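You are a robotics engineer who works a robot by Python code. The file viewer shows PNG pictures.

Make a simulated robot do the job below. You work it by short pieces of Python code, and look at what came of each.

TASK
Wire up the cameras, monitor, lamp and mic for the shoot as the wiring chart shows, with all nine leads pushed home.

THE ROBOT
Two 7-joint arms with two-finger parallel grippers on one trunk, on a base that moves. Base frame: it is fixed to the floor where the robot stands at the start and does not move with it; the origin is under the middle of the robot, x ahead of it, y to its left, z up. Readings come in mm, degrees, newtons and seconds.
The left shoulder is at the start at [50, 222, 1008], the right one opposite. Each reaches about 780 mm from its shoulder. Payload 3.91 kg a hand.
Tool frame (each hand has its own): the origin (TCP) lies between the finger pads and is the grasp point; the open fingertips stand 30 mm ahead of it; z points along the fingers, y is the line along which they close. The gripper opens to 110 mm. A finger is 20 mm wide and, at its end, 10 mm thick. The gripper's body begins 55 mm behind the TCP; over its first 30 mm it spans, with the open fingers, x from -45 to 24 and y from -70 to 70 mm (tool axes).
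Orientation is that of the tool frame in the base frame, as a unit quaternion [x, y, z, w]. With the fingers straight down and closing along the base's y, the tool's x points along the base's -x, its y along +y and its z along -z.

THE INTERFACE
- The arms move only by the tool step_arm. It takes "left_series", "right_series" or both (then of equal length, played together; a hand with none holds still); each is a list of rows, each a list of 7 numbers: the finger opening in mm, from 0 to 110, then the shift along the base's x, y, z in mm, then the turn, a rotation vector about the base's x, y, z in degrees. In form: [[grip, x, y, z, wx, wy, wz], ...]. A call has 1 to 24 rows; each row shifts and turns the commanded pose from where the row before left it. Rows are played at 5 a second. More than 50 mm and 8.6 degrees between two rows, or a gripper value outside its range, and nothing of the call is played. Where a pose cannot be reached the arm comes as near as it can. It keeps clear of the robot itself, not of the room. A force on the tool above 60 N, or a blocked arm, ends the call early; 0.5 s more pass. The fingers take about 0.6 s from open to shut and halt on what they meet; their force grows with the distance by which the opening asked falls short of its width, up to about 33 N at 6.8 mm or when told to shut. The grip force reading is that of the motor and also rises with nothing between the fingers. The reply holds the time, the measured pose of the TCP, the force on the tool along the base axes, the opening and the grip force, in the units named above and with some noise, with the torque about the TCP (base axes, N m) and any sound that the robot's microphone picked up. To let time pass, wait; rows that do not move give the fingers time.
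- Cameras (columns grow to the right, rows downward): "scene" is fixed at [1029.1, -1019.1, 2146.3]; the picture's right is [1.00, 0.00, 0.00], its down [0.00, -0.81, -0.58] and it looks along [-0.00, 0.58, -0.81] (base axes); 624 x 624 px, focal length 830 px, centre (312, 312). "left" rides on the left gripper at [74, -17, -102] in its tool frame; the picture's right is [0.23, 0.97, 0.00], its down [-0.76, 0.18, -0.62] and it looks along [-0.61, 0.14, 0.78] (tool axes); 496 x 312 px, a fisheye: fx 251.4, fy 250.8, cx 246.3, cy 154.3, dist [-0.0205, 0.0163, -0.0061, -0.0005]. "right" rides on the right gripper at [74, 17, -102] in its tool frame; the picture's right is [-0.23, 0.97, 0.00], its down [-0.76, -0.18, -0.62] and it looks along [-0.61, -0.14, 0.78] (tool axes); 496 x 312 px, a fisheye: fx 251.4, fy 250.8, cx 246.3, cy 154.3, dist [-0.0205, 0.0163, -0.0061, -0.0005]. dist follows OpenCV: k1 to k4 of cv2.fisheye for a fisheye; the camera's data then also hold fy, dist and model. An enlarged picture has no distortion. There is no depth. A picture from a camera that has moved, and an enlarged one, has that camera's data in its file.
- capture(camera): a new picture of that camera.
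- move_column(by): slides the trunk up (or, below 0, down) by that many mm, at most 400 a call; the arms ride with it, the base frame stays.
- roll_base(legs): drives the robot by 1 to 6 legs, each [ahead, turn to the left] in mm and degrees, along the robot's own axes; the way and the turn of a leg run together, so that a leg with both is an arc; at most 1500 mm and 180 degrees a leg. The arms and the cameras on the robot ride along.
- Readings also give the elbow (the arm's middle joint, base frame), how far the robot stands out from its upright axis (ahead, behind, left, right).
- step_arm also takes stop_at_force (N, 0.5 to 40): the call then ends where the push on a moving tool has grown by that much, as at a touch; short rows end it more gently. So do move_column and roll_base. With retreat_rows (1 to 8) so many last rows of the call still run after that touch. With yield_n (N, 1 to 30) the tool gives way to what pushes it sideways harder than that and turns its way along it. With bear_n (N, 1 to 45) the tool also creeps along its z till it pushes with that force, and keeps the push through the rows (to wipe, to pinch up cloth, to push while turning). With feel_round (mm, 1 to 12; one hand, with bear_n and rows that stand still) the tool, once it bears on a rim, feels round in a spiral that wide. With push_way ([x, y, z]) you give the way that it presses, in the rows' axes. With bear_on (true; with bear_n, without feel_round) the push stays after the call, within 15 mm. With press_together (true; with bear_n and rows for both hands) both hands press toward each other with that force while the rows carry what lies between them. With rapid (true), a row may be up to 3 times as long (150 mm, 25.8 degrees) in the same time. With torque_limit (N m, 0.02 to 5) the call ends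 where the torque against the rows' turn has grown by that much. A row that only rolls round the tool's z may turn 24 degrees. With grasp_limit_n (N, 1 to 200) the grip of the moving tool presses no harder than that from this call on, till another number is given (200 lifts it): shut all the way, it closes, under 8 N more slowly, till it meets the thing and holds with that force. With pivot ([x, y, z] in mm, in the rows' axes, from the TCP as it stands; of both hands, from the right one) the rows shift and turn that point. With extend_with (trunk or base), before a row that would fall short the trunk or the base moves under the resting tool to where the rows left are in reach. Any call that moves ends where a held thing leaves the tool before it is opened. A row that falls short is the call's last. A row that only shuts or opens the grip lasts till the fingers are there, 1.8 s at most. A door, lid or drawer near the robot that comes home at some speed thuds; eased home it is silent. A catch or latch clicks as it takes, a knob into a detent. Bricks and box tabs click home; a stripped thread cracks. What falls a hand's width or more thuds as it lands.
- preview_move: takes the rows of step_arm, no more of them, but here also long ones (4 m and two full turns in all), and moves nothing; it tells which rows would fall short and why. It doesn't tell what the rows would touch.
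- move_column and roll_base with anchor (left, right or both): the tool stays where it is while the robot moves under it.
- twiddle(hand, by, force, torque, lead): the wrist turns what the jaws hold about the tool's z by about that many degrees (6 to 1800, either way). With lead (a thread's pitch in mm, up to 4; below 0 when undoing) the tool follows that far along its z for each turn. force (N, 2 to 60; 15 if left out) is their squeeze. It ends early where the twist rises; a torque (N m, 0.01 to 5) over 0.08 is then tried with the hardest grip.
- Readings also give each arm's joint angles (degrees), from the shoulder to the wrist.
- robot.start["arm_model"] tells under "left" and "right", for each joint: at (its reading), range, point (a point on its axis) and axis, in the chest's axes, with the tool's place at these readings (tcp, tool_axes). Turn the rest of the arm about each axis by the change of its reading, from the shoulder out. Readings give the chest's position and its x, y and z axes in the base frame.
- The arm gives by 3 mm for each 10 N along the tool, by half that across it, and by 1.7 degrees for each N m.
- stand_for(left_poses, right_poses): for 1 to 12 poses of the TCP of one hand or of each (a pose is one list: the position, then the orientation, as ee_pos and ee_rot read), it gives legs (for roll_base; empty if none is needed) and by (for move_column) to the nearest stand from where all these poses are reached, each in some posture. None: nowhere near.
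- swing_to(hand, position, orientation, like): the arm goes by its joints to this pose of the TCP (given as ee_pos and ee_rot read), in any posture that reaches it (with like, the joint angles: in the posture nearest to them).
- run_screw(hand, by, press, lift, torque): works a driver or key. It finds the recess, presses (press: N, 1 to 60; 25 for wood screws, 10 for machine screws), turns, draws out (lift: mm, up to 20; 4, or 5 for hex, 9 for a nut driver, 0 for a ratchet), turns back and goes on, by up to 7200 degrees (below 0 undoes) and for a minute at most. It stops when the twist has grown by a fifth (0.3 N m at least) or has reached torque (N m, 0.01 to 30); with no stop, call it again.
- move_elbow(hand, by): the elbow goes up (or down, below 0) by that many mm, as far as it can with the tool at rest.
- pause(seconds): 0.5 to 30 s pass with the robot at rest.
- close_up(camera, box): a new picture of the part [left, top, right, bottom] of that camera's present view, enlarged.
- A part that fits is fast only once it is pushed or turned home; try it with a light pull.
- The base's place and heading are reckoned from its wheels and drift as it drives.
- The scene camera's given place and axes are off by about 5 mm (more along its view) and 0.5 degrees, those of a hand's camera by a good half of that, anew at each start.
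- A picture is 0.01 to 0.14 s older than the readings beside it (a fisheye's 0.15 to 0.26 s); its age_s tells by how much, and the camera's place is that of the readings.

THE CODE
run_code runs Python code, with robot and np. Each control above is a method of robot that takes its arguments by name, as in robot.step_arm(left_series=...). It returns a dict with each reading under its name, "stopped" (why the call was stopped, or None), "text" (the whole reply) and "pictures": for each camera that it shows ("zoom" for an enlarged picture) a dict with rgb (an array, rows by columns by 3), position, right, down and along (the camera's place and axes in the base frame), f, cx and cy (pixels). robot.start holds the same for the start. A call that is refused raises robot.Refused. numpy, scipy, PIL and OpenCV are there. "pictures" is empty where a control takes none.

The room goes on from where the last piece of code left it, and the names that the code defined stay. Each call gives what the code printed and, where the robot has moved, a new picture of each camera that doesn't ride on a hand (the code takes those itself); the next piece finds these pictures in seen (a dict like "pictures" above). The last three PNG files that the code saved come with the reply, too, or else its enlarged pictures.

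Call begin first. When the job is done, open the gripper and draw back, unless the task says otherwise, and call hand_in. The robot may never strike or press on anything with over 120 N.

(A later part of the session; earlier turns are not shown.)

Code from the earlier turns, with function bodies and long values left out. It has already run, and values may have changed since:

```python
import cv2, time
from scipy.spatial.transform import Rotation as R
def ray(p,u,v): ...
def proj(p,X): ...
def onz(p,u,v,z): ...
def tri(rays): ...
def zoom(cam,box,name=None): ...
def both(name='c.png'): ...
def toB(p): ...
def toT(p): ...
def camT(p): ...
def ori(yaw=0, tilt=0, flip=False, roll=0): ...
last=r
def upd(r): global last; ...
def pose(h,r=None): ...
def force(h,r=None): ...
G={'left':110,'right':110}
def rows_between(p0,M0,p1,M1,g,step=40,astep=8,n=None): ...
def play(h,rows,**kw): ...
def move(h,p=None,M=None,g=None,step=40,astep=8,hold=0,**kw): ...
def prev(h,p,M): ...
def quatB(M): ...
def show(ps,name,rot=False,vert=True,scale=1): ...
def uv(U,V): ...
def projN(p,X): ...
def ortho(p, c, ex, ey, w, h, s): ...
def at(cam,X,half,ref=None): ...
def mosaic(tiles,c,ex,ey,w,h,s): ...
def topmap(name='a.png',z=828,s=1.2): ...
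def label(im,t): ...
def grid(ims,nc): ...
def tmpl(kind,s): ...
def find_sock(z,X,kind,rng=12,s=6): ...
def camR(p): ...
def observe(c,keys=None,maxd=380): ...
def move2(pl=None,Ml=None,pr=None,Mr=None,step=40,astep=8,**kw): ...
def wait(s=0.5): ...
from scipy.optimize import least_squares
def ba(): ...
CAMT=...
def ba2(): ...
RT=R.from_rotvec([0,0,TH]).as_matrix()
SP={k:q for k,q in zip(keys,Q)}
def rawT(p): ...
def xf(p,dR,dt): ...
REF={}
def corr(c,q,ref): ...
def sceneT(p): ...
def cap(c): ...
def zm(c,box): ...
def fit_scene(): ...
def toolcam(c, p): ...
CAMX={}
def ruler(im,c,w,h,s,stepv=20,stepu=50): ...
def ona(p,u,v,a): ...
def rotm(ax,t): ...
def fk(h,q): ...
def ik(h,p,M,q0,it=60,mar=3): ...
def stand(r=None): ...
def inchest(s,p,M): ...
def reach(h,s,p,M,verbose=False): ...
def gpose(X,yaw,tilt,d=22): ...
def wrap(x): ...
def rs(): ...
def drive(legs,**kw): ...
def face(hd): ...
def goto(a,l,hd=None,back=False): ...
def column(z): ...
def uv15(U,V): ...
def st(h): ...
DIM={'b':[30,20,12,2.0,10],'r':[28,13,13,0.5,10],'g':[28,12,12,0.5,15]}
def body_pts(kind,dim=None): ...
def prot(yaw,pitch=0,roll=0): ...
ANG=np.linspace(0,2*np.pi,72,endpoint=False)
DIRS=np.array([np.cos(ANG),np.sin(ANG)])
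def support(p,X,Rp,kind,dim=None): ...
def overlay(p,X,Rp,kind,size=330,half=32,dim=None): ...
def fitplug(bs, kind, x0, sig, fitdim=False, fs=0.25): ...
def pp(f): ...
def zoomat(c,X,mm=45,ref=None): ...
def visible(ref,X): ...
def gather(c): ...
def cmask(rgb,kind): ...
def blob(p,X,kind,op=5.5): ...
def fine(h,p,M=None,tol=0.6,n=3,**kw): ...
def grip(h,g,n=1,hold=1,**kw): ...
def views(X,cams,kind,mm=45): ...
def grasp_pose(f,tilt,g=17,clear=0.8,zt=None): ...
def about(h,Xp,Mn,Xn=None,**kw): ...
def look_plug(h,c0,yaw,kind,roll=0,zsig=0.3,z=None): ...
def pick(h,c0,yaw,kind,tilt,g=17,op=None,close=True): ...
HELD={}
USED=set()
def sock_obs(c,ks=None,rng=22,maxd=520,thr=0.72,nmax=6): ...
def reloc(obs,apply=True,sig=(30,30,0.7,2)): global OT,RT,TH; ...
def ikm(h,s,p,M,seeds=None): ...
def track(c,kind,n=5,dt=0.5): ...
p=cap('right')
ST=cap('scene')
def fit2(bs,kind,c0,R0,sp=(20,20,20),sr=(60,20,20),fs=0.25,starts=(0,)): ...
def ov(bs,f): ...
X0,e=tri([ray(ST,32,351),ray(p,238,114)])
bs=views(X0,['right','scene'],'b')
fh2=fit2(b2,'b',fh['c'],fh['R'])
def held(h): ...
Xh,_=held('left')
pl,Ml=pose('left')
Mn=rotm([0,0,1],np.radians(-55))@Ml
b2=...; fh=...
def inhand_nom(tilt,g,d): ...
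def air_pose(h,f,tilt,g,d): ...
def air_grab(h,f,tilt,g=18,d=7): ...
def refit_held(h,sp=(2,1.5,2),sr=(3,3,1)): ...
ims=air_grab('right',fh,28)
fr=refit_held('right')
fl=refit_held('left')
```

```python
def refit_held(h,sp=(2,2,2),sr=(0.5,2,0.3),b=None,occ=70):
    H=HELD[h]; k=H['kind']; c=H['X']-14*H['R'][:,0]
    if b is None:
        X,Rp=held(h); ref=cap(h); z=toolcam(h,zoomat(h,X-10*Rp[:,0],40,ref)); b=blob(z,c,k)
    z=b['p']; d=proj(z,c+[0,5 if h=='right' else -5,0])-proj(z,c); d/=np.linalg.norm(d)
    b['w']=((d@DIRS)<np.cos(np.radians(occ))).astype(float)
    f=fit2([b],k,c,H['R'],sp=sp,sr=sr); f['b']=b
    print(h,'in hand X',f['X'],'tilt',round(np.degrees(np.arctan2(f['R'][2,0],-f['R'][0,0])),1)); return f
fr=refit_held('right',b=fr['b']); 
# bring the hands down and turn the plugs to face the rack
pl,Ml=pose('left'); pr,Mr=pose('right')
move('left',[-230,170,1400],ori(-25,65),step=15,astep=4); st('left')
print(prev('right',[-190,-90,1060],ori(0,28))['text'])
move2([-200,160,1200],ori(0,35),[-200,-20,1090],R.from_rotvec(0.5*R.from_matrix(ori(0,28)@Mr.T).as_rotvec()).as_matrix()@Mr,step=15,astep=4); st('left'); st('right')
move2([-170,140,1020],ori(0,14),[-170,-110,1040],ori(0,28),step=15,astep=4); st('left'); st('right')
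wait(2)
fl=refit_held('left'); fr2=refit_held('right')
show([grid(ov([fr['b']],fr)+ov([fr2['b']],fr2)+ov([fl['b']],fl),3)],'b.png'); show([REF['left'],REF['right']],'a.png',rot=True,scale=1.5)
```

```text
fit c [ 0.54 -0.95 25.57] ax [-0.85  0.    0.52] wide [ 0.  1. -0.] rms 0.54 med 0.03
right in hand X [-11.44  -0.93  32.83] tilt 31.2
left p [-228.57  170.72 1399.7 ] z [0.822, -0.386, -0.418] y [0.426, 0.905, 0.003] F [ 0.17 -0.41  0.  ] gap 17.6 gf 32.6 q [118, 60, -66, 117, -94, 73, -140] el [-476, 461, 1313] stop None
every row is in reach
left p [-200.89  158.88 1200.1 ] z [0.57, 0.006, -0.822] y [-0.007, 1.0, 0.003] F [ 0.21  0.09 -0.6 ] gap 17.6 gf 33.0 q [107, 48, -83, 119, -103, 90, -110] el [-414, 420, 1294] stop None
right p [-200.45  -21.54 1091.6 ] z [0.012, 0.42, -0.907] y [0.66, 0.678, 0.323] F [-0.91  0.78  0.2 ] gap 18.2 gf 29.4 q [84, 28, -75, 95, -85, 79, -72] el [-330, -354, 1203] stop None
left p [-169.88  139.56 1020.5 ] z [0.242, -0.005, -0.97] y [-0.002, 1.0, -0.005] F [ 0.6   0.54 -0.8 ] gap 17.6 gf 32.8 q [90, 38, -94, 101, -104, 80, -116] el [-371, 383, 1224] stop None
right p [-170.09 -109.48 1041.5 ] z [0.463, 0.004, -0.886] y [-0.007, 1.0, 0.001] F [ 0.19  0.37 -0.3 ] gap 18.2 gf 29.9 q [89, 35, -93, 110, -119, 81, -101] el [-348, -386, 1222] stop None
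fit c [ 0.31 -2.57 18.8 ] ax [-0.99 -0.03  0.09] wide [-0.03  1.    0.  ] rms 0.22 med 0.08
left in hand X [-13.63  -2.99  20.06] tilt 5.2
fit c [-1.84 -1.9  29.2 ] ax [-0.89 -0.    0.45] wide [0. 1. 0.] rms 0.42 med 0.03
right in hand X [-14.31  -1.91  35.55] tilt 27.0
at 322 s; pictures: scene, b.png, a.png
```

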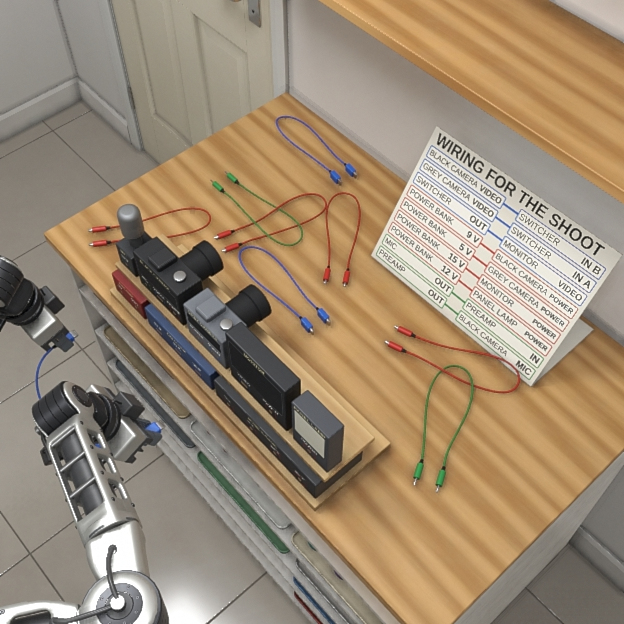

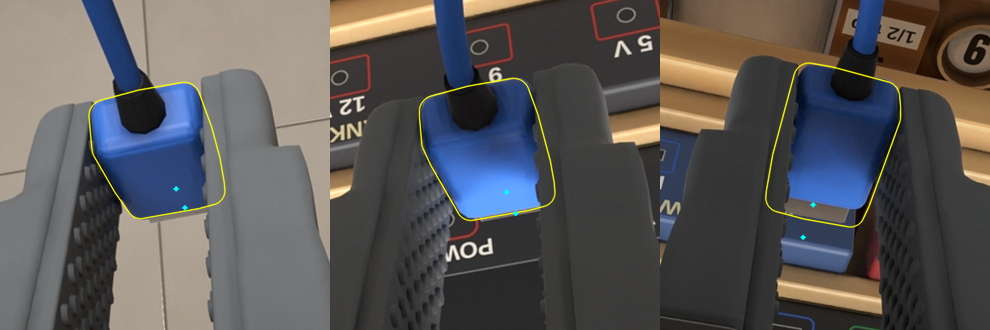

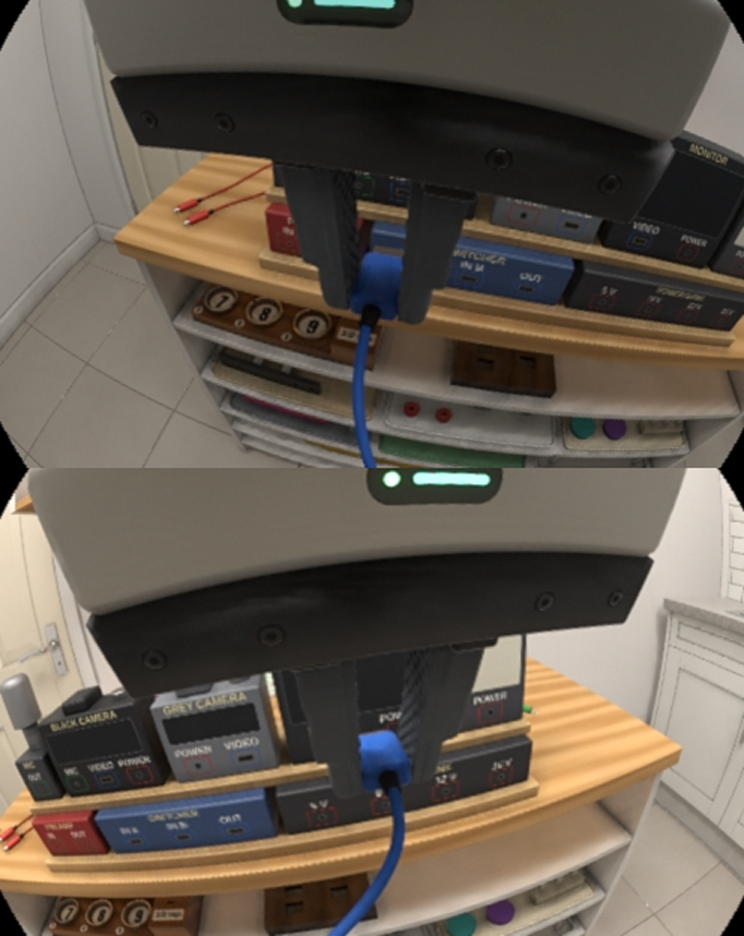

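```python
move2([-250,110,1060],ori(0,14),[-270,-150,1080],ori(0,28),step=20)
drive([[125,0]]); column(1140); st('left'); st('right')
def plug_to(h,k,gap,dl=0,dz=0,dpitch=0,dyaw=0,droll=0):
    # tool pose that puts the metal tip 'gap' mm before the socket's face
    H=HELD[h]; Rp=prot(dyaw,dpitch,droll); M=Rp@H['R'].T
    tip=SP[k]+[-gap,dl,dz]; X=tip-Rp[:,0]*DIM[H['kind']][4]
    return X-M@H['X'],M
def tip(h):
    X,Rp=held(h); return X+Rp[:,0]*DIM[HELD[h]['kind']][4]
p,M=plug_to('left','sOUT',70,dl=45,dz=40); move('left',p,M,step=20); wait(); st('left')
ob=sock_obs('left',rng=14,nmax=8,maxd=350); reloc(ob)
show([REF['left']],'a.png',rot=True,scale=2)
```

```text
drive None [-532.06   -8.4     1.35] [440.0, 293.0, 453.0, 488.0]
column None 1139.4 [-382.0, 100.0]
left p [-124.55  112.51  970.9 ] z [0.239, 0.0, -0.971] y [-0.003, 1.0, -0.0] F [-0.26 -0.3  -0.1 ] gap 17.6 gf 32.0 q [94, 39, -91, 119, -100, 87, -101] el [-246, 387, 1157] stop None
right p [-144.28 -149.53  988.1 ] z [0.472, -0.005, -0.881] y [0.005, 1.0, -0.003] F [-0.11 -0.43 -0.7 ] gap 18.2 gf 29.8 q [94, 48, -90, 136, -114, 90, -91] el [-260, -435, 1155] stop None
left p [-96.    60.46 921.6 ] z [0.242, -0.004, -0.97] y [0.006, 1.0, -0.003] F [0.77 0.13 0.6 ] gap 17.6 gf 32.8 q [88, 28, -94, 108, -107, 83, -100] el [-215, 339, 1130] stop None
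[('INB', 0.83, [-0.3, 2.6]), ('sOUT', 0.84, [0.4, 2.6]), ('5V', 0.97, [0.5, 2.6]), ('9V', 0.98, [0.9, 2.7])]
reloc [ 1.13 -0.05  1.78 -0.02] maxres 0.22
at 329 s; pictures: scene, a.png
```

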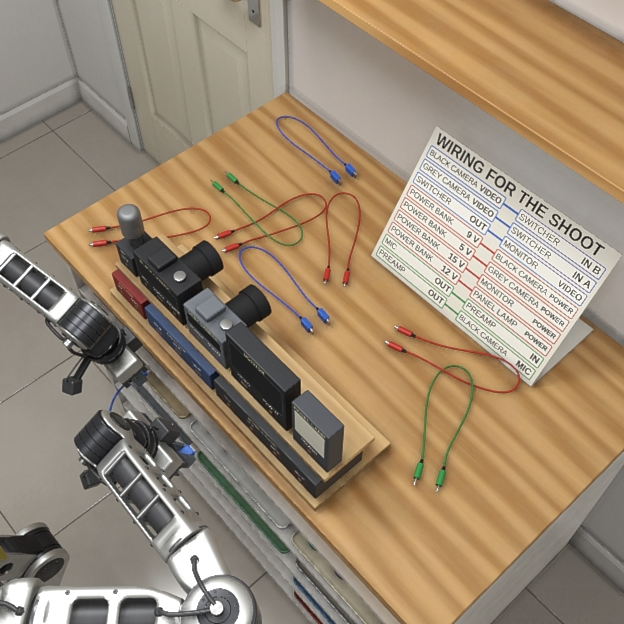

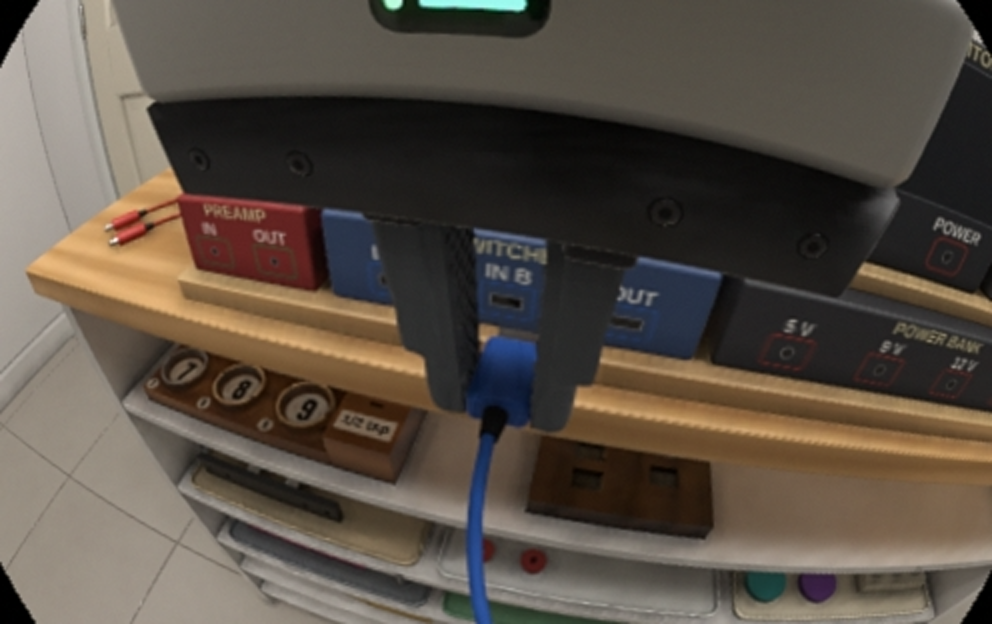

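```python
def mark(p,pts,size=480,half=30,c=None,rot=False):
    c=pts[0][0] if c is None else c
    sc=p['f']/((c-p['position'])@p['along']); cc=proj(p,c); k=size/(2*half*sc)
    # upright: rotate so that world z is up in the picture
    up=proj(p,c+[0,0,1.])-cc; an=np.arctan2(up[0],-up[1]) if rot else 0
    Rm=np.array([[np.cos(an),np.sin(an)],[-np.sin(an),np.cos(an)]])*k
    A=np.c_[Rm,size/2-Rm@cc]; im=cv2.warpAffine(p['rgb'],A,(size,size),flags=cv2.INTER_CUBIC)
    for X,col in pts:
        q=A[:,:2]@proj(p,X)+A[:,2]; cv2.circle(im,tuple(np.round(q*16).astype(int).tolist()),28,col,-1,cv2.LINE_AA,4)
    return im
def tip_pts(h):
    X,Rp=held(h); k=HELD[h]['kind']; Lt=DIM[k][4]; o=[(X+Rp[:,0]*Lt,(255,255,0))]
    if k=='b':
        o+=[(X+Rp@[Lt-1.5,y,z],(255,0,255)) for y in(-7,7) for z in(2.3,)]+[(X+Rp@[-0.8,y,5.05],(0,255,255)) for y in(-8.7,8.7)]
    else: o+=[(X+Rp@[0,0,DIM[k][1]/2],(0,255,255)),(X+Rp@[-28,0,DIM[k][1]/2],(0,255,255))]
    return o
def check(h,k,cams,off=np.zeros(3),half=28):
    ims=[]
    for c in cams:
        ref=cap(c); t=tip(h); z=zoomat(c,t,half*1.5,ref); ims.append(mark(z,tip_pts(h)+[(SP[k]+off,(0,255,0))],half=half,rot=(c!='scene')))
    return ims
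p,M=plug_to('left','sOUT',30,dz=8); move('left',p,M,step=15)
p,M=plug_to('left','sOUT',12,dz=1.8); fine('left',p,M,step=6)
move('right',[-110,-170,930],ori(45,28),step=20,astep=5); wait(); st('left'); st('right')
ims=check('left','sOUT',['left','right','scene'],off=[0,0,1.8]); print(tip('left')-SP['sOUT'])
show([grid(ims,3)],'b.png'); show([REF['left'],REF['right']],'a.png',rot=True,scale=1.5)
```

```text
left p [-38.4   14.38 885.1 ] z [0.246, -0.01, -0.969] y [0.006, 1.0, -0.008] F [-0.25 -0.44 -0.8 ] gap 17.6 gf 32.5 q [84, 16, -96, 88, -109, 77, -107] el [-199, 280, 1112] stop None
right p [-109.97 -171.56  929.6 ] z [0.332, 0.331, -0.883] y [-0.705, 0.709, 0.0] F [ 0.92 -0.   -0.5 ] gap 18.2 gf 30.1 q [86, 62, -94, 124, -107, 59, -157] el [-314, -482, 1124] stop None
[-11.44  -1.75   1.19]
at 336 s; pictures: scene, b.png, a.png
```

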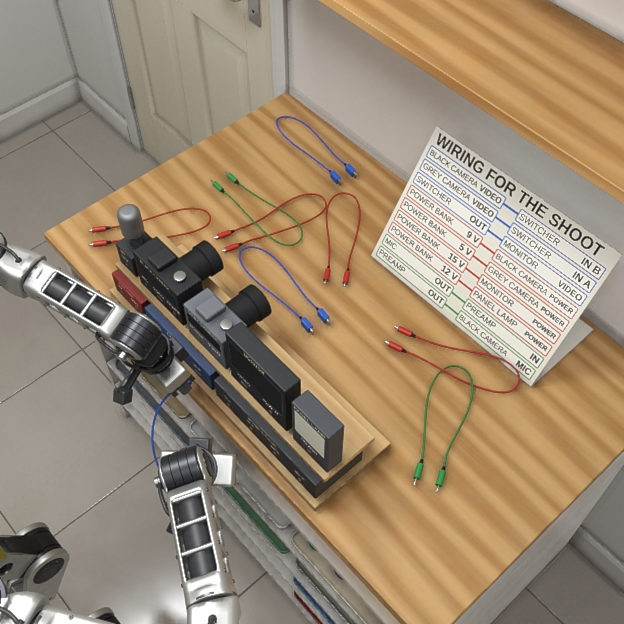

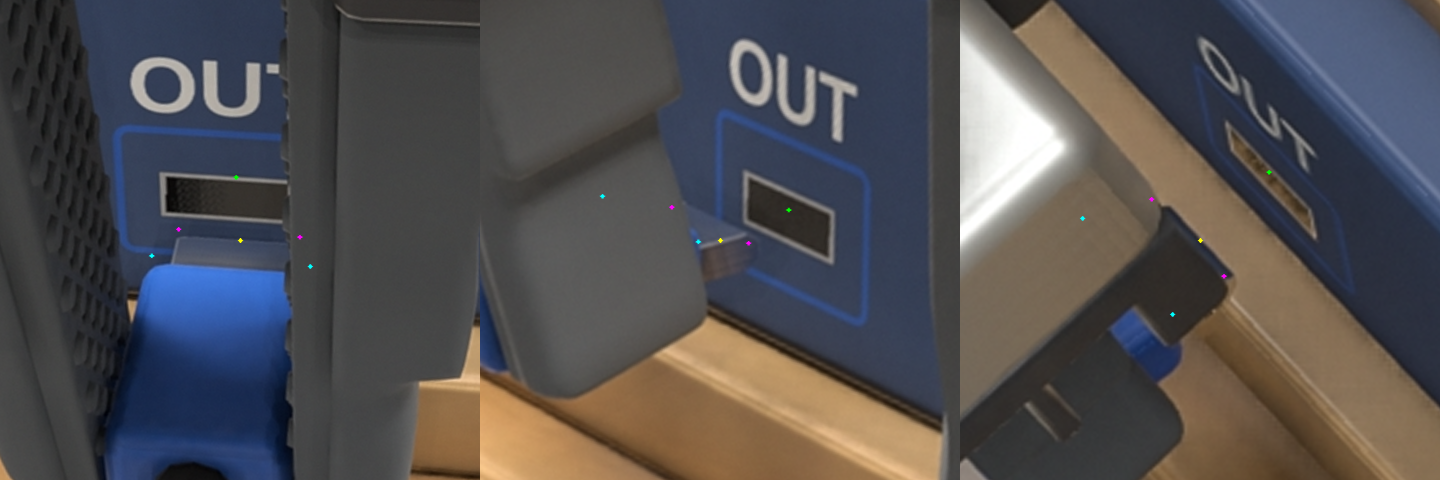

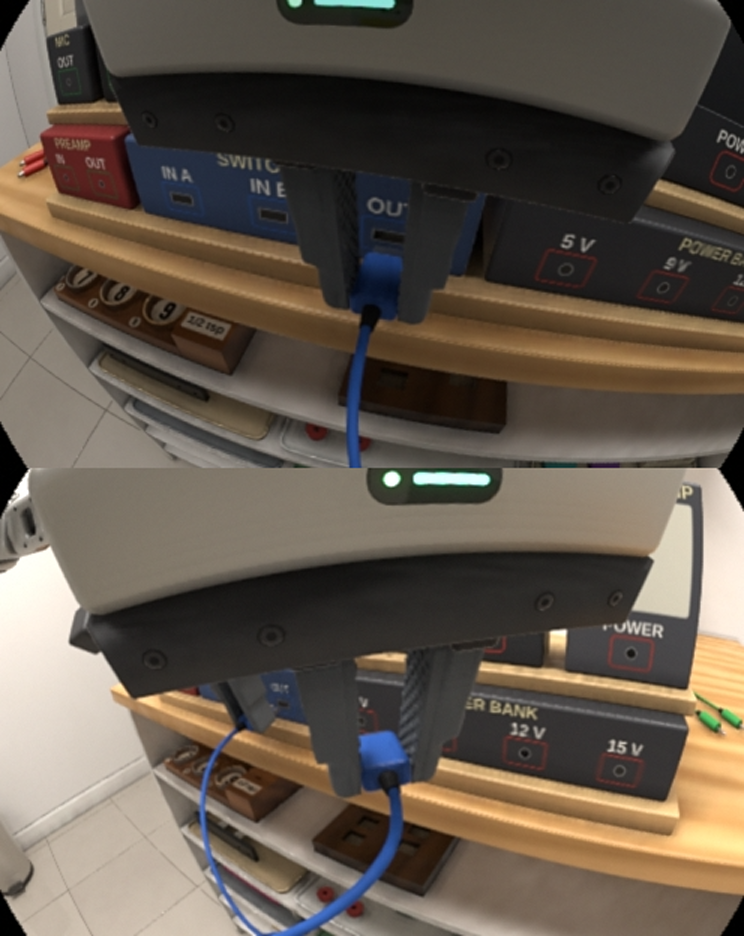

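```python
def rel(h,d,step=3,hold=1,w=(0,0,0),**kw):
    d=RT@np.array(d,float); w=RT@np.array(w,float); n=int(max(1,np.ceil(np.linalg.norm(d)/step),np.ceil(np.linalg.norm(w)/3)))
    return play(h,[[float(G[h])]+list(d/n)+list(w/n)]*n+[[float(G[h]),0,0,0,0,0,0]]*hold,**kw)
ob=sock_obs('left',rng=8,nmax=8,maxd=300); x=reloc(ob,apply=False,sig=(5,5,3,1))
rel('left',[7.5,2.6,-1.4]); wait(); st('left'); print(tip('left')-SP['sOUT'])
ob=sock_obs('left',['INA','5V','9V','INB'],rng=8); x=reloc(ob,apply=False,sig=(5,5,3,1))
ims=check('left','sOUT',['left','right'],off=x[:3],half=20)
show([grid(ims,2)],'b.png')
```

```text
[('INB', 0.84, [1.2, -1.5]), ('sOUT', 0.83, [1.0, -1.5]), ('5V', 0.96, [1.4, -1.6]), ('9V', 0.98, [1.4, -1.7])]
reloc [ 0.22  1.25 -1.72 -0.04] maxres 0.17
left p [-33.05  18.61 883.6 ] z [0.246, -0.01, -0.969] y [0.006, 1.0, -0.008] F [ 0.37 -0.19 -0.3 ] gap 17.6 gf 33.1 q [84, 16, -96, 86, -109, 77, -108] el [-199, 281, 1107] stop None
[-6.08  2.48 -0.31]
[('5V', 0.96, [0.2, 1.0]), ('9V', 0.97, [0.2, 1.2]), ('INB', 0.84, [0.1, 0.6])]
reloc [-0.02 -0.05  0.85  0.17] maxres 0.11
at 338 s; pictures: scene, b.png
```

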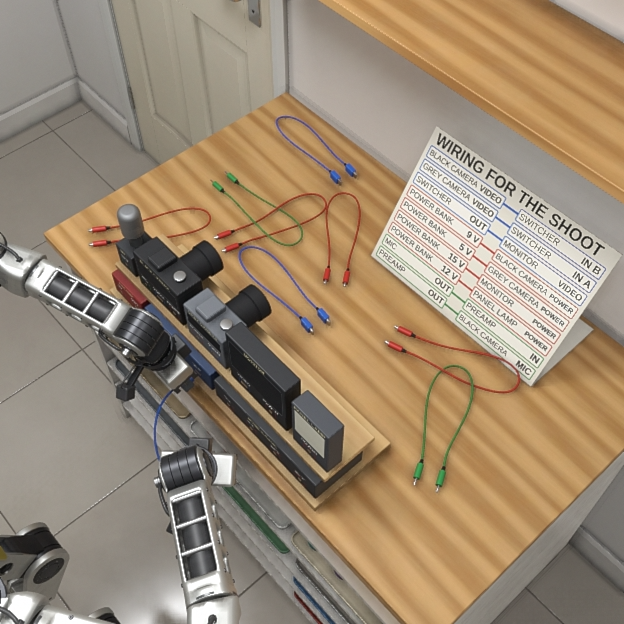

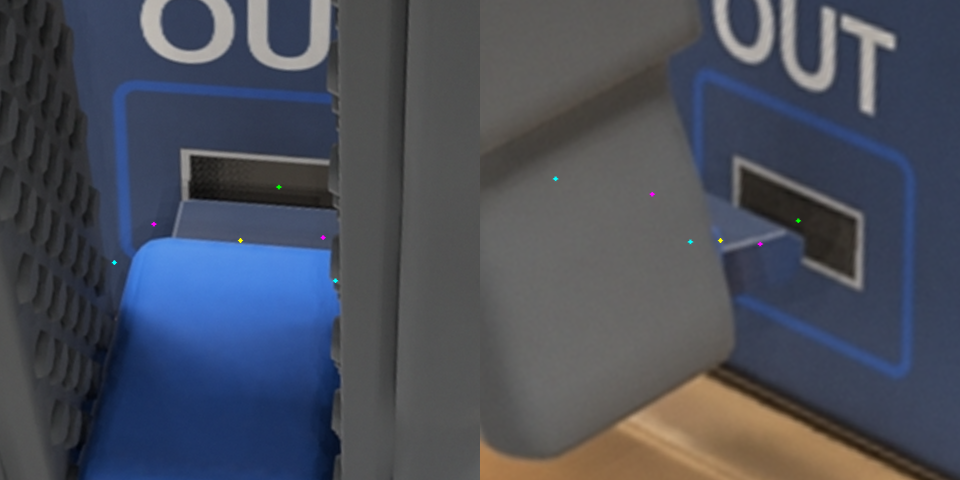

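```python
for i in range(7):
    wait(0.5); ref=cap('left'); p,M=pose('left'); z=zoomat('left',SP['5V'],24,ref); Y,sc,_=find_sock(z,SP['5V'],'r',rng=8); d=Y-z['position']; d=camR(ref).T@d; 
    print(last['clock'],'ee',p,'cam',REF['left']['position'],'cam in tool',M.T@(REF['left']['position']-p),'zoom-ref',z['position']-ref['position'],'dir',d/np.linalg.norm(d)*170,'off',(Y-SP['5V'])[1:])
```

```text
338.3 ee [-33.05  18.61 883.6 ] cam [-127.22    1.66  963.5 ] cam in tool [  71.51  -18.18 -100.48] zoom-ref [0. 0. 0.] dir [-86.59 -18.24 145.15] off [0.22 1.05]
338.8 ee [-33.05  18.61 883.6 ] cam [-127.22    1.66  963.5 ] cam in tool [  71.51  -18.18 -100.48] zoom-ref [0. 0. 0.] dir [-86.57 -18.24 145.16] off [0.23 1.03]
339.4 ee [-33.05  18.61 883.6 ] cam [-127.22    1.66  963.5 ] cam in tool [  71.51  -18.18 -100.48] zoom-ref [0. 0. 0.] dir [-86.55 -18.22 145.18] off [0.28 1.06]
339.9 ee [-33.05  18.61 883.6 ] cam [-127.22    1.66  963.5 ] cam in tool [  71.51  -18.18 -100.48] zoom-ref [0. 0. 0.] dir [-86.54 -18.22 145.19] off [0.27 1.07]
340.4 ee [-33.05  18.61 883.6 ] cam [-127.22    1.66  963.5 ] cam in tool [  71.51  -18.18 -100.48] zoom-ref [0. 0. 0.] dir [-86.54 -18.22 145.18] off [0.26 1.07]
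340.9 ee [-33.05  18.61 883.6 ] cam [-127.22    1.66  963.5 ] cam in tool [  71.51  -18.18 -100.48] zoom-ref [0. 0. 0.] dir [-86.55 -18.22 145.18] off [0.27 1.07]
341.4 ee [-33.05  18.61 883.6 ] cam [-127.22    1.66  963.5 ] cam in tool [  71.51  -18.18 -100.48] zoom-ref [0. 0. 0.] dir [-86.56 -18.22 145.17] off [0.27 1.07]
at 341 s; pictures: scene, 675_zoom.png, 678_zoom.png, 681_zoom.png
```

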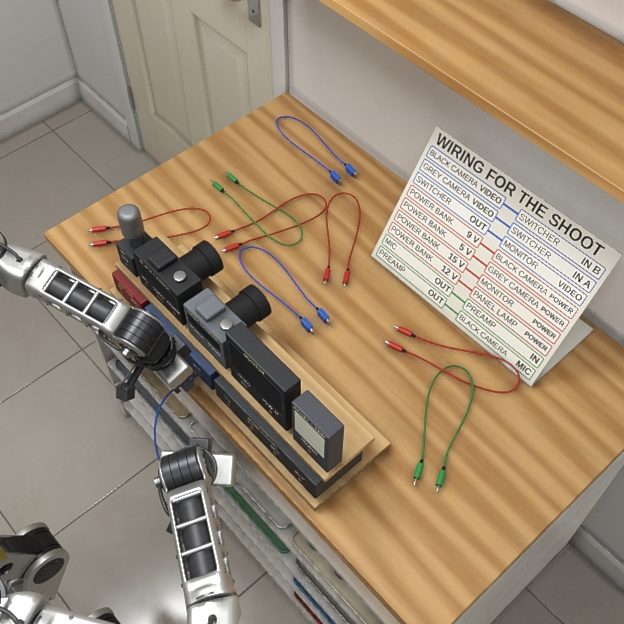

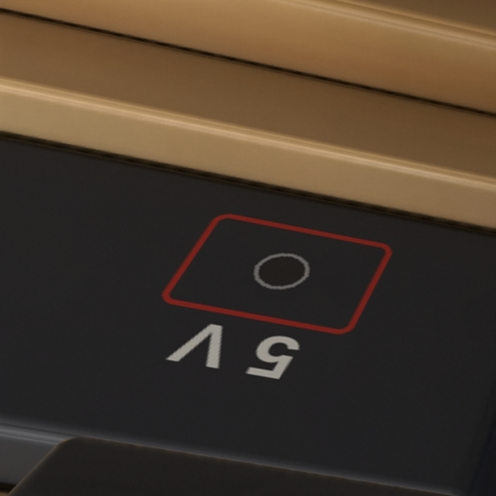

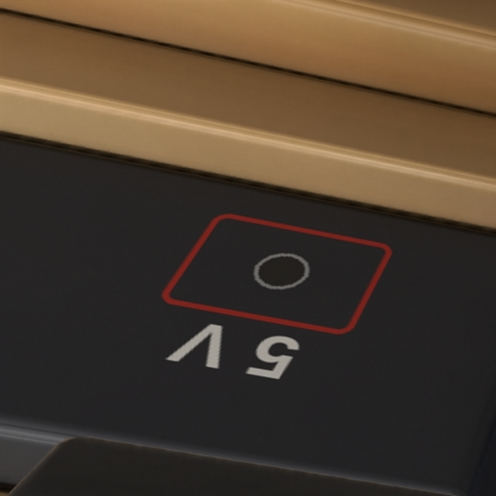

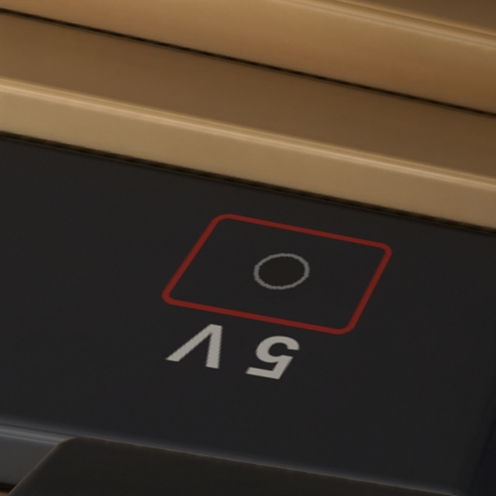

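```python
POSE={}
def meas(h,r=None):
    r=r or last; return np.array(r[h+'_ee_pos'],float),R.from_quat(r[h+'_ee_rot']).as_matrix()
def pose(h,r=None):
    p,M=meas(h,r)
    if r is None and h in POSE:
        p2,M2=POSE[h]
        if np.linalg.norm(p2-p)<4.5 and np.degrees(R.from_matrix(M2@M.T).magnitude())<1.0: p,M=p2,M2
        else: del POSE[h]
    return toT(p),RT.T@M
def integrate(h,rows,r):
    if h in POSE:
        if r['stopped']: del POSE[h]; return
        p,M=POSE[h]
        for w in rows: p=p+np.array(w[1:4]); M=R.from_rotvec(w[4:7],degrees=True).as_matrix()@M
        POSE[h]=(p,M)
def play(h,rows,**kw):
    for i in range(0,len(rows),24):
        r=upd(robot.step_arm(**{h+'_series':rows[i:i+24]},**kw)); integrate(h,rows[i:i+24],r)
        if r['stopped']: print('STOPPED',r['stopped'][:90]); break
    return r
def cap(c):
    p=robot.capture(camera=c)['pictures'][c]
    if c=='scene': return sceneT(p)
    t,M=CAMX[c]; Rw=np.array([p['right'],p['down'],p['along']]).T@M.T; Rw=R.from_matrix(Rw).as_matrix(); POSE[c]=(np.array(p['position'])-Rw@t,Rw)
    REF[c]=rawT(p); return corr(c,REF[c],REF[c])
# exact nominal camera axes in the tool frame
for c,sg in(('left',1),('right',-1)):
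    al=np.array([-0.6076,0.1405*sg,0.7817]); al/=np.linalg.norm(al); ri=np.array([0.2253*sg,0.9743,0]); ri-=al*(ri@al); ri/=np.linalg.norm(ri)
    print(np.degrees(R.from_matrix(np.array([ri,np.cross(al,ri),al]).T@CAMX[c][1].T).as_rotvec()))
    CAMX[c]=(CAMT[c][0],np.array([ri,np.cross(al,ri),al]).T)
cap('left'); p0,_=pose('left'); m0=toT(meas('left')[0])
rel('left',[0,-0.8,-0.3])
for i in range(8):
    r=rel('left',[2,0,0],step=1,hold=2,stop_at_force=8); print(i,toT(meas('left')[0])-m0,force('left'),np.array(r['left_moment']))
    if r['stopped'] or np.linalg.norm(force('left'))>8: break
print(r['text'])
wait(); ims=check('left','sOUT',['left','right'],half=22); show([grid(ims,2)],'b.png')
```

```text
[-0.12  0.09  0.09]
[ 0.13 -0.01 -0.22]
0 [ 3.25 -2.66 -1.2 ] [-0.22  0.05  0.4 ] [ 0.02 -0.02 -0.01]
1 [ 5.34 -1.3  -1.4 ] [-0.66  0.31 -0.2 ] [ 0.02 -0.03 -0.03]
2 [ 6.25 -1.02 -0.4 ] [-1.3  -0.59 -1.9 ] [-0.08  0.09 -0.01]
3 [ 9.39 -0.43 -1.3 ] [-5.64  0.5  -1.3 ] [-0.07  0.11  0.02]
4 [ 9.56  0.22 -1.5 ] [-7.14  0.6  -1.  ] [-0.13  0.21  0.02]
5 [10.36 -1.    0.  ] [-10.77   1.75   0.5 ] [-0.13  0.26  0.06]
clock: 347.8
left_ee_pos: [837.0, -256.2, 883.6]
left_ee_rot: [-0.344, 0.931, 0.041, 0.113]
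left_contact_force: [-9.3, -5.7, 0.5]
left_mean force: [-9.76, -5.46, 0.84]
left_moment: [-0.13, 0.26, 0.06]
left_finger_gap: 17.6
left_grip_force: 32.5
left_joint angles: [84.2, 14.5, -95.8, 82.2, -107.7, 76.8, -110.6]
left_elbow: [541.1, -176.3, 1107.3]
right_ee_pos: [893.1, -455.1, 931.0]
right_ee_rot: [-0.659, 0.712, 0.163, 0.177]
right_contact_force: [-0.3, 0.7, -1.4]
right_mean force: [-0.11, 0.28, -0.69]
right_moment: [0.02, 0.01, 0.03]
right_finger_gap: 18.2
right_grip_force: 29.5
right_joint angles: [85.6, 61.8, -94.0, 124.5, -106.6, 58.7, -157.3]
right_elbow: [941.9, -825.2, 1123.6]
left joints allow a turn about the tool's z of: [60.0, -310.0]
trunk travel left (down, up): [-382.0, 100.0]
robot x, y, heading: [467.6, -608.8, 42.1]
stands out: [540.0, 293.0, 339.0, 536.0]
chest position: [468.5, -610.7, 1139.5]
chest axes: [[0.7449, 0.6672, 0.001], [-0.6672, 0.7449, -0.0003], [-0.0009, -0.0005, 1.0]]
at 348 s; pictures: scene, b.png
```

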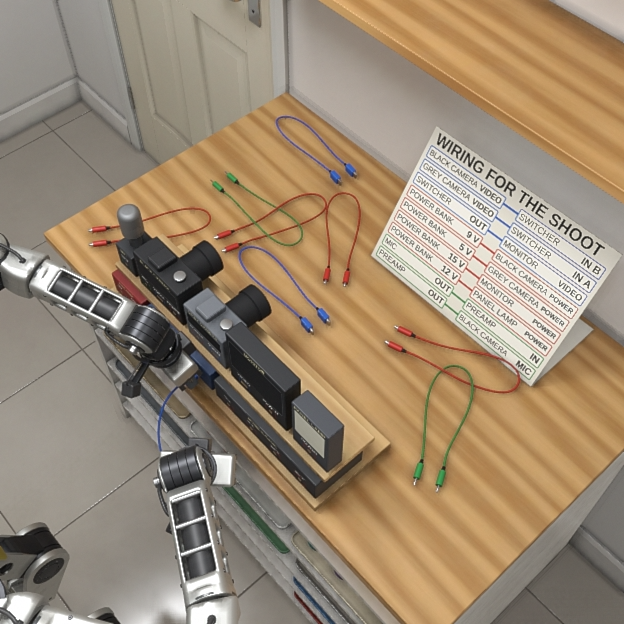

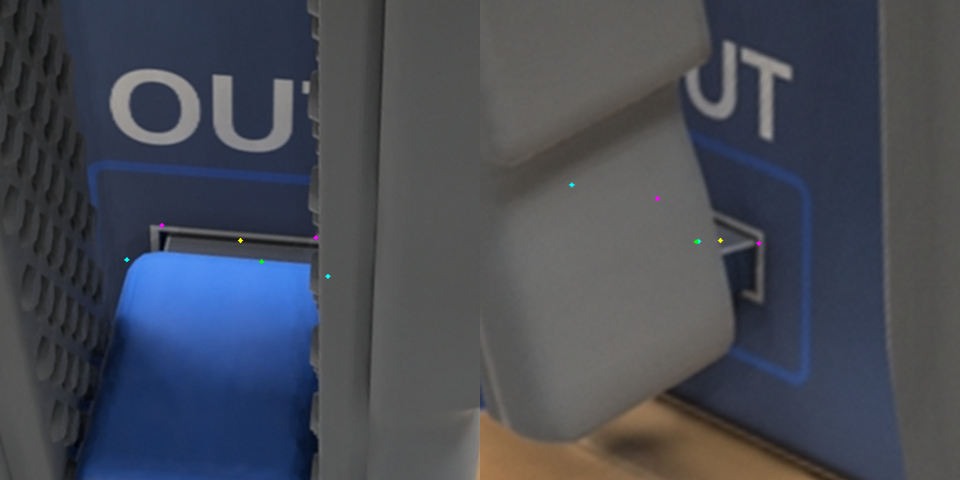

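```python
def mforce(h): 
    k=h+'_mean force'; return RT.T@np.array(last[k] if k in last else last[h+'_contact_force'])
def sounds(r): return [l for l in r['text'].split('\n') if any(w in l.lower() for w in('sound','click','thud','crack','heard'))]
for i in range(8):
    r=rel('left',[1.2,0,0],step=1.2,hold=2); print(i,toT(meas('left')[0])-m0,mforce('left'),np.array(r['left_moment']),sounds(r))
    if r['stopped'] or np.linalg.norm(mforce('left'))>22: break
wait(); ims=check('left','sOUT',['left','right'],half=22); show([grid(ims,2)],'b.png')
```

```text
0 [10.64 -0.98  0.1 ] [-11.78   2.01   0.88] [-0.14  0.27  0.07] []
1 [12.52 -0.48 -0.9 ] [-14.04   2.67   0.78] [-0.18  0.3   0.09] []
2 [14.76 -1.1  -0.6 ] [-11.59   2.17  -1.45] [-0.16  0.25  0.06] []
3 [14.37 -0.63 -0.6 ] [-10.66   1.81  -1.56] [-0.13  0.27  0.04] ['heard: snap']
4 [15.52 -0.83 -0.4 ] [-11.69   3.79   0.81] [-0.12  0.27  0.13] []
5 [15.66 -0.82 -0.2 ] [-14.44   2.45  -0.44] [-0.16  0.35  0.15] []
6 [15.8  -0.81 -0.1 ] [-17.33   3.46  -0.05] [-0.19  0.41  0.12] []
7 [15.81 -0.95 -0.2 ] [-20.01   5.26   1.81] [-0.22  0.43  0.19] []
at 354 s; pictures: scene, b.png
```

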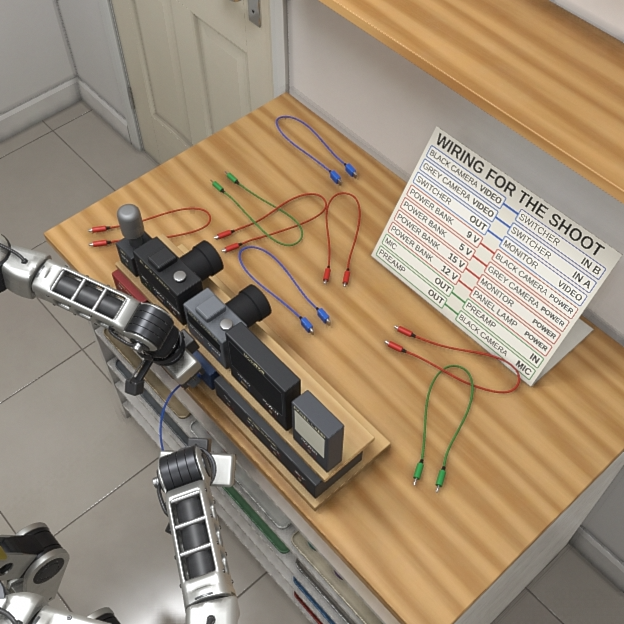

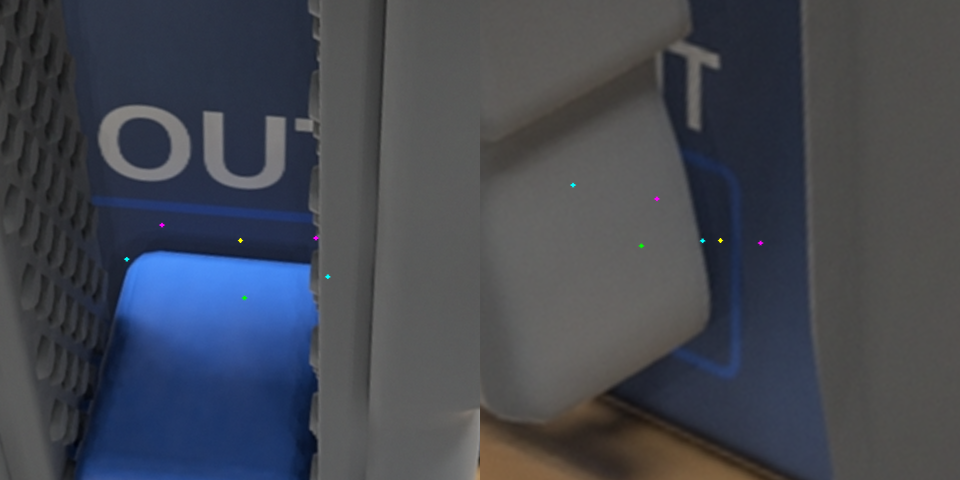

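```python
def unload(h,pull=2.5):
    for i in range(8):
        F=mforce(h); e=F-np.array([pull,0,0])
        if abs(e[0])<1.3 and np.abs(e[1:]).max()<2.5: break
        d=np.clip(e*np.array([0.33,0.2,0.2]),-4,4); rel(h,d,step=2,hold=3)
    print('unload',mforce(h),toT(meas(h)[0]),sounds(last))
def release(h,op=None):
    k=HELD[h]['kind']; rel(h,[0.7,0,0],hold=1); grip(h,op or (29 if k=='b' else 21),n=2,hold=2)
    _,M=pose(h); rel(h,-18*M[:,2]+[-3,0,0],step=5,hold=0,stop_at_force=6); print('released',force(h),sounds(last)); del HELD[h]
print(toT(meas('left')[0])); unload('left'); release('left'); USED.add('sOUT')
rel('left',[-45,0,20],step=15); move('left',[-110,120,960],ori(-30,25),g=110,step=25); wait(); st('left')
ref=cap('left'); z=zoomat('left',SP['sOUT'],45,ref); ST=cap('scene'); zs=zoomat('scene',SP['sOUT'],40,ST)
show([z['rgb'][::-1,::-1],zs],'b.png',vert=False); show([ref],'a.png',rot=True,scale=2)
```

```text
[-17.23  17.67 883.4 ]
unload [ 1.27 -1.76 -1.32] [-17.83  18.05 882.8 ] []
released [ 0.11 -0.49  0.  ] []
left p [-111.77  118.6   959.7 ] z [0.37, -0.21, -0.905] y [0.498, 0.867, 0.003] F [ 0.46  0.53 -1.1 ] gap 109.9 gf 0.0 q [91, 50, -93, 124, -109, 70, -133] el [-285, 433, 1142] stop None
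at 364 s; pictures: scene, b.png, a.png
```

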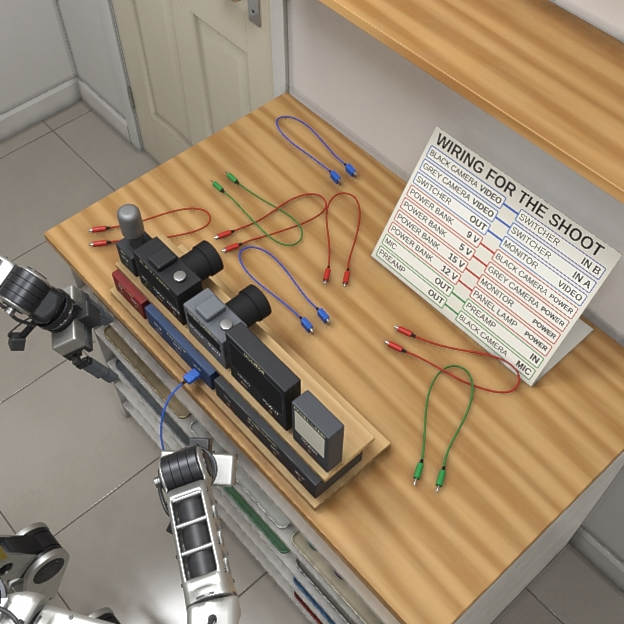

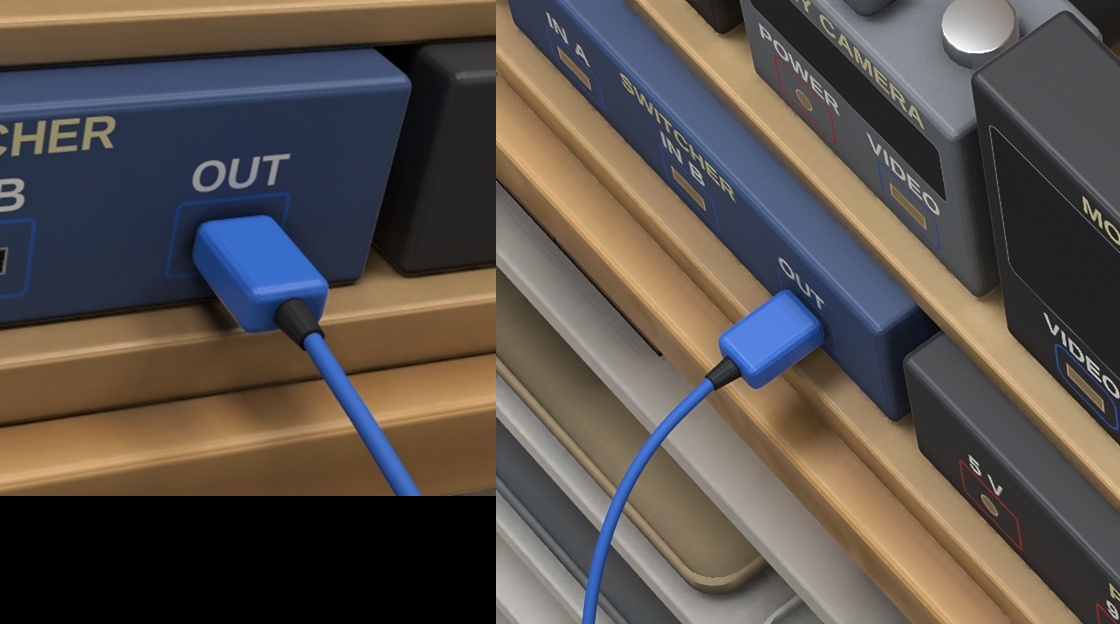

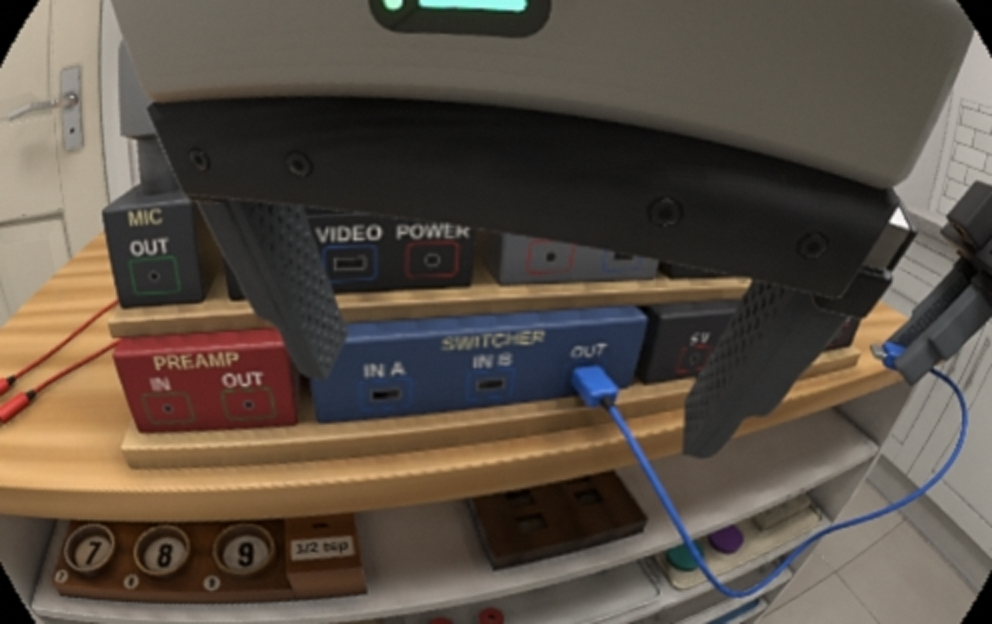

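```python
HELD['right']['X']=np.array([-13.8,-1.5,33.8])
wait(); fr=refit_held('right',sp=(1.5,1.5,1.5),sr=(0.3,0.5,0.3),b=fr2['b']); HELD['right'].update(X=fr['X'],R=fr['R'])
LOC={}
def locate(h,k,n=4):
    ks=sorted([j for j in SP if j not in USED],key=lambda j:np.linalg.norm((SP[j]-SP[k])*[1,1,1.5]))[:7]
    ob=sock_obs(h,ks,rng=7,maxd=330); x=reloc(ob,apply=False,sig=(3,5,2,0.3))
    Sx=rotm([0,0,1],np.radians(x[3]))@SP[k]+x[:3]
    for j,o,d,sc,_ in ob:
        if j==k: S2=o+d*(Sx[0]-o[0])/d[0]; print('target seen',S2-Sx); Sx=S2
    LOC[k]=Sx; print('tip - socket',tip(h)-Sx); return Sx
def stage(h,k,gap=14):
    sg=1 if h=='left' else -1
    p,M=plug_to(h,k,45,dl=-3.5*sg,dz=12); move(h,p,M,step=20,astep=5)
    p,M=plug_to(h,k,gap,dl=-3.5*sg); r=move(h,p,M,step=5,stop_at_force=4); wait(0.6); st(h)
    return locate(h,k)
def close_in(h,k,gap=3,dl=0,dz=0):
    p,M=plug_to(h,k,gap,dl=dl,dz=dz); move(h,p+LOC[k]-SP[k],M,step=3,hold=1,stop_at_force=4); wait(0.6)
stage('right','mVID'); close_in('right','mVID')
move('left',[-95,70,975],ori(-50,35),step=25); wait(); st('left')
Sx=locate('right','mVID')
ims=check('right','mVID',['right','left','scene'],off=Sx-SP['mVID'],half=22); show([grid(ims,3)],'b.png'); show([REF['left'],REF['right']],'a.png',rot=True,scale=1.5)
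```

```text
fit c [-1.05 -1.56 27.73] ax [-0.88 -0.    0.47] wide [-0.  1.  0.] rms 0.42 med 0.03
right in hand X [-13.42  -1.58  34.29] tilt 27.9
right p [-19.68 -89.2  947.04] z [0.468, 0.002, -0.884] y [-0.002, 1.0, 0.001] F [-0.41  0.75  0.4 ] gap 18.2 gf 30.1 q [89, 30, -93, 103, -120, 79, -103] el [-206, -360, 1136] stop None
[('mVID', 0.77, [1.4, 0.5]), ('mPOW', 0.97, [0.6, 0.5]), ('gVID', 0.82, [1.7, 0.3]), ('5V', 0.98, [1.2, -0.4]), ('9V', 0.97, [0.6, -0.2]), ('gPOW', 0.9, [2.2, 0.1]), ('12V', 0.98, [0.1, -0.1])]
reloc [-1.37  1.18  0.99  0.1 ] maxres 0.31
target seen [-0.    0.35  0.07]
tip - socket [-11.86   1.56  -1.22]
left p [-95.  70. 975.] z [0.369, -0.439, -0.819] y [0.766, 0.643, -0.0] F [-0.17 -0.51  0.7 ] gap 109.9 gf 0.0 q [89, 47, -91, 120, -106, 57, -154] el [-275, 423, 1137] stop None
[('mPOW', 0.98, [-0.4, 0.2]), ('gVID', 0.81, [0.8, 0.4]), ('5V', 0.98, [0.5, -0.5]), ('9V', 0.99, [-0.2, -0.5]), ('gPOW', 0.88, [1.1, 0.4]), ('12V', 0.99, [-0.9, -0.6])]
reloc [-0.98  0.44  0.88 -0.08] maxres 0.05
tip - socket [-2.31  0.01 -0.21]
at 373 s; pictures: scene, b.png, a.png
```

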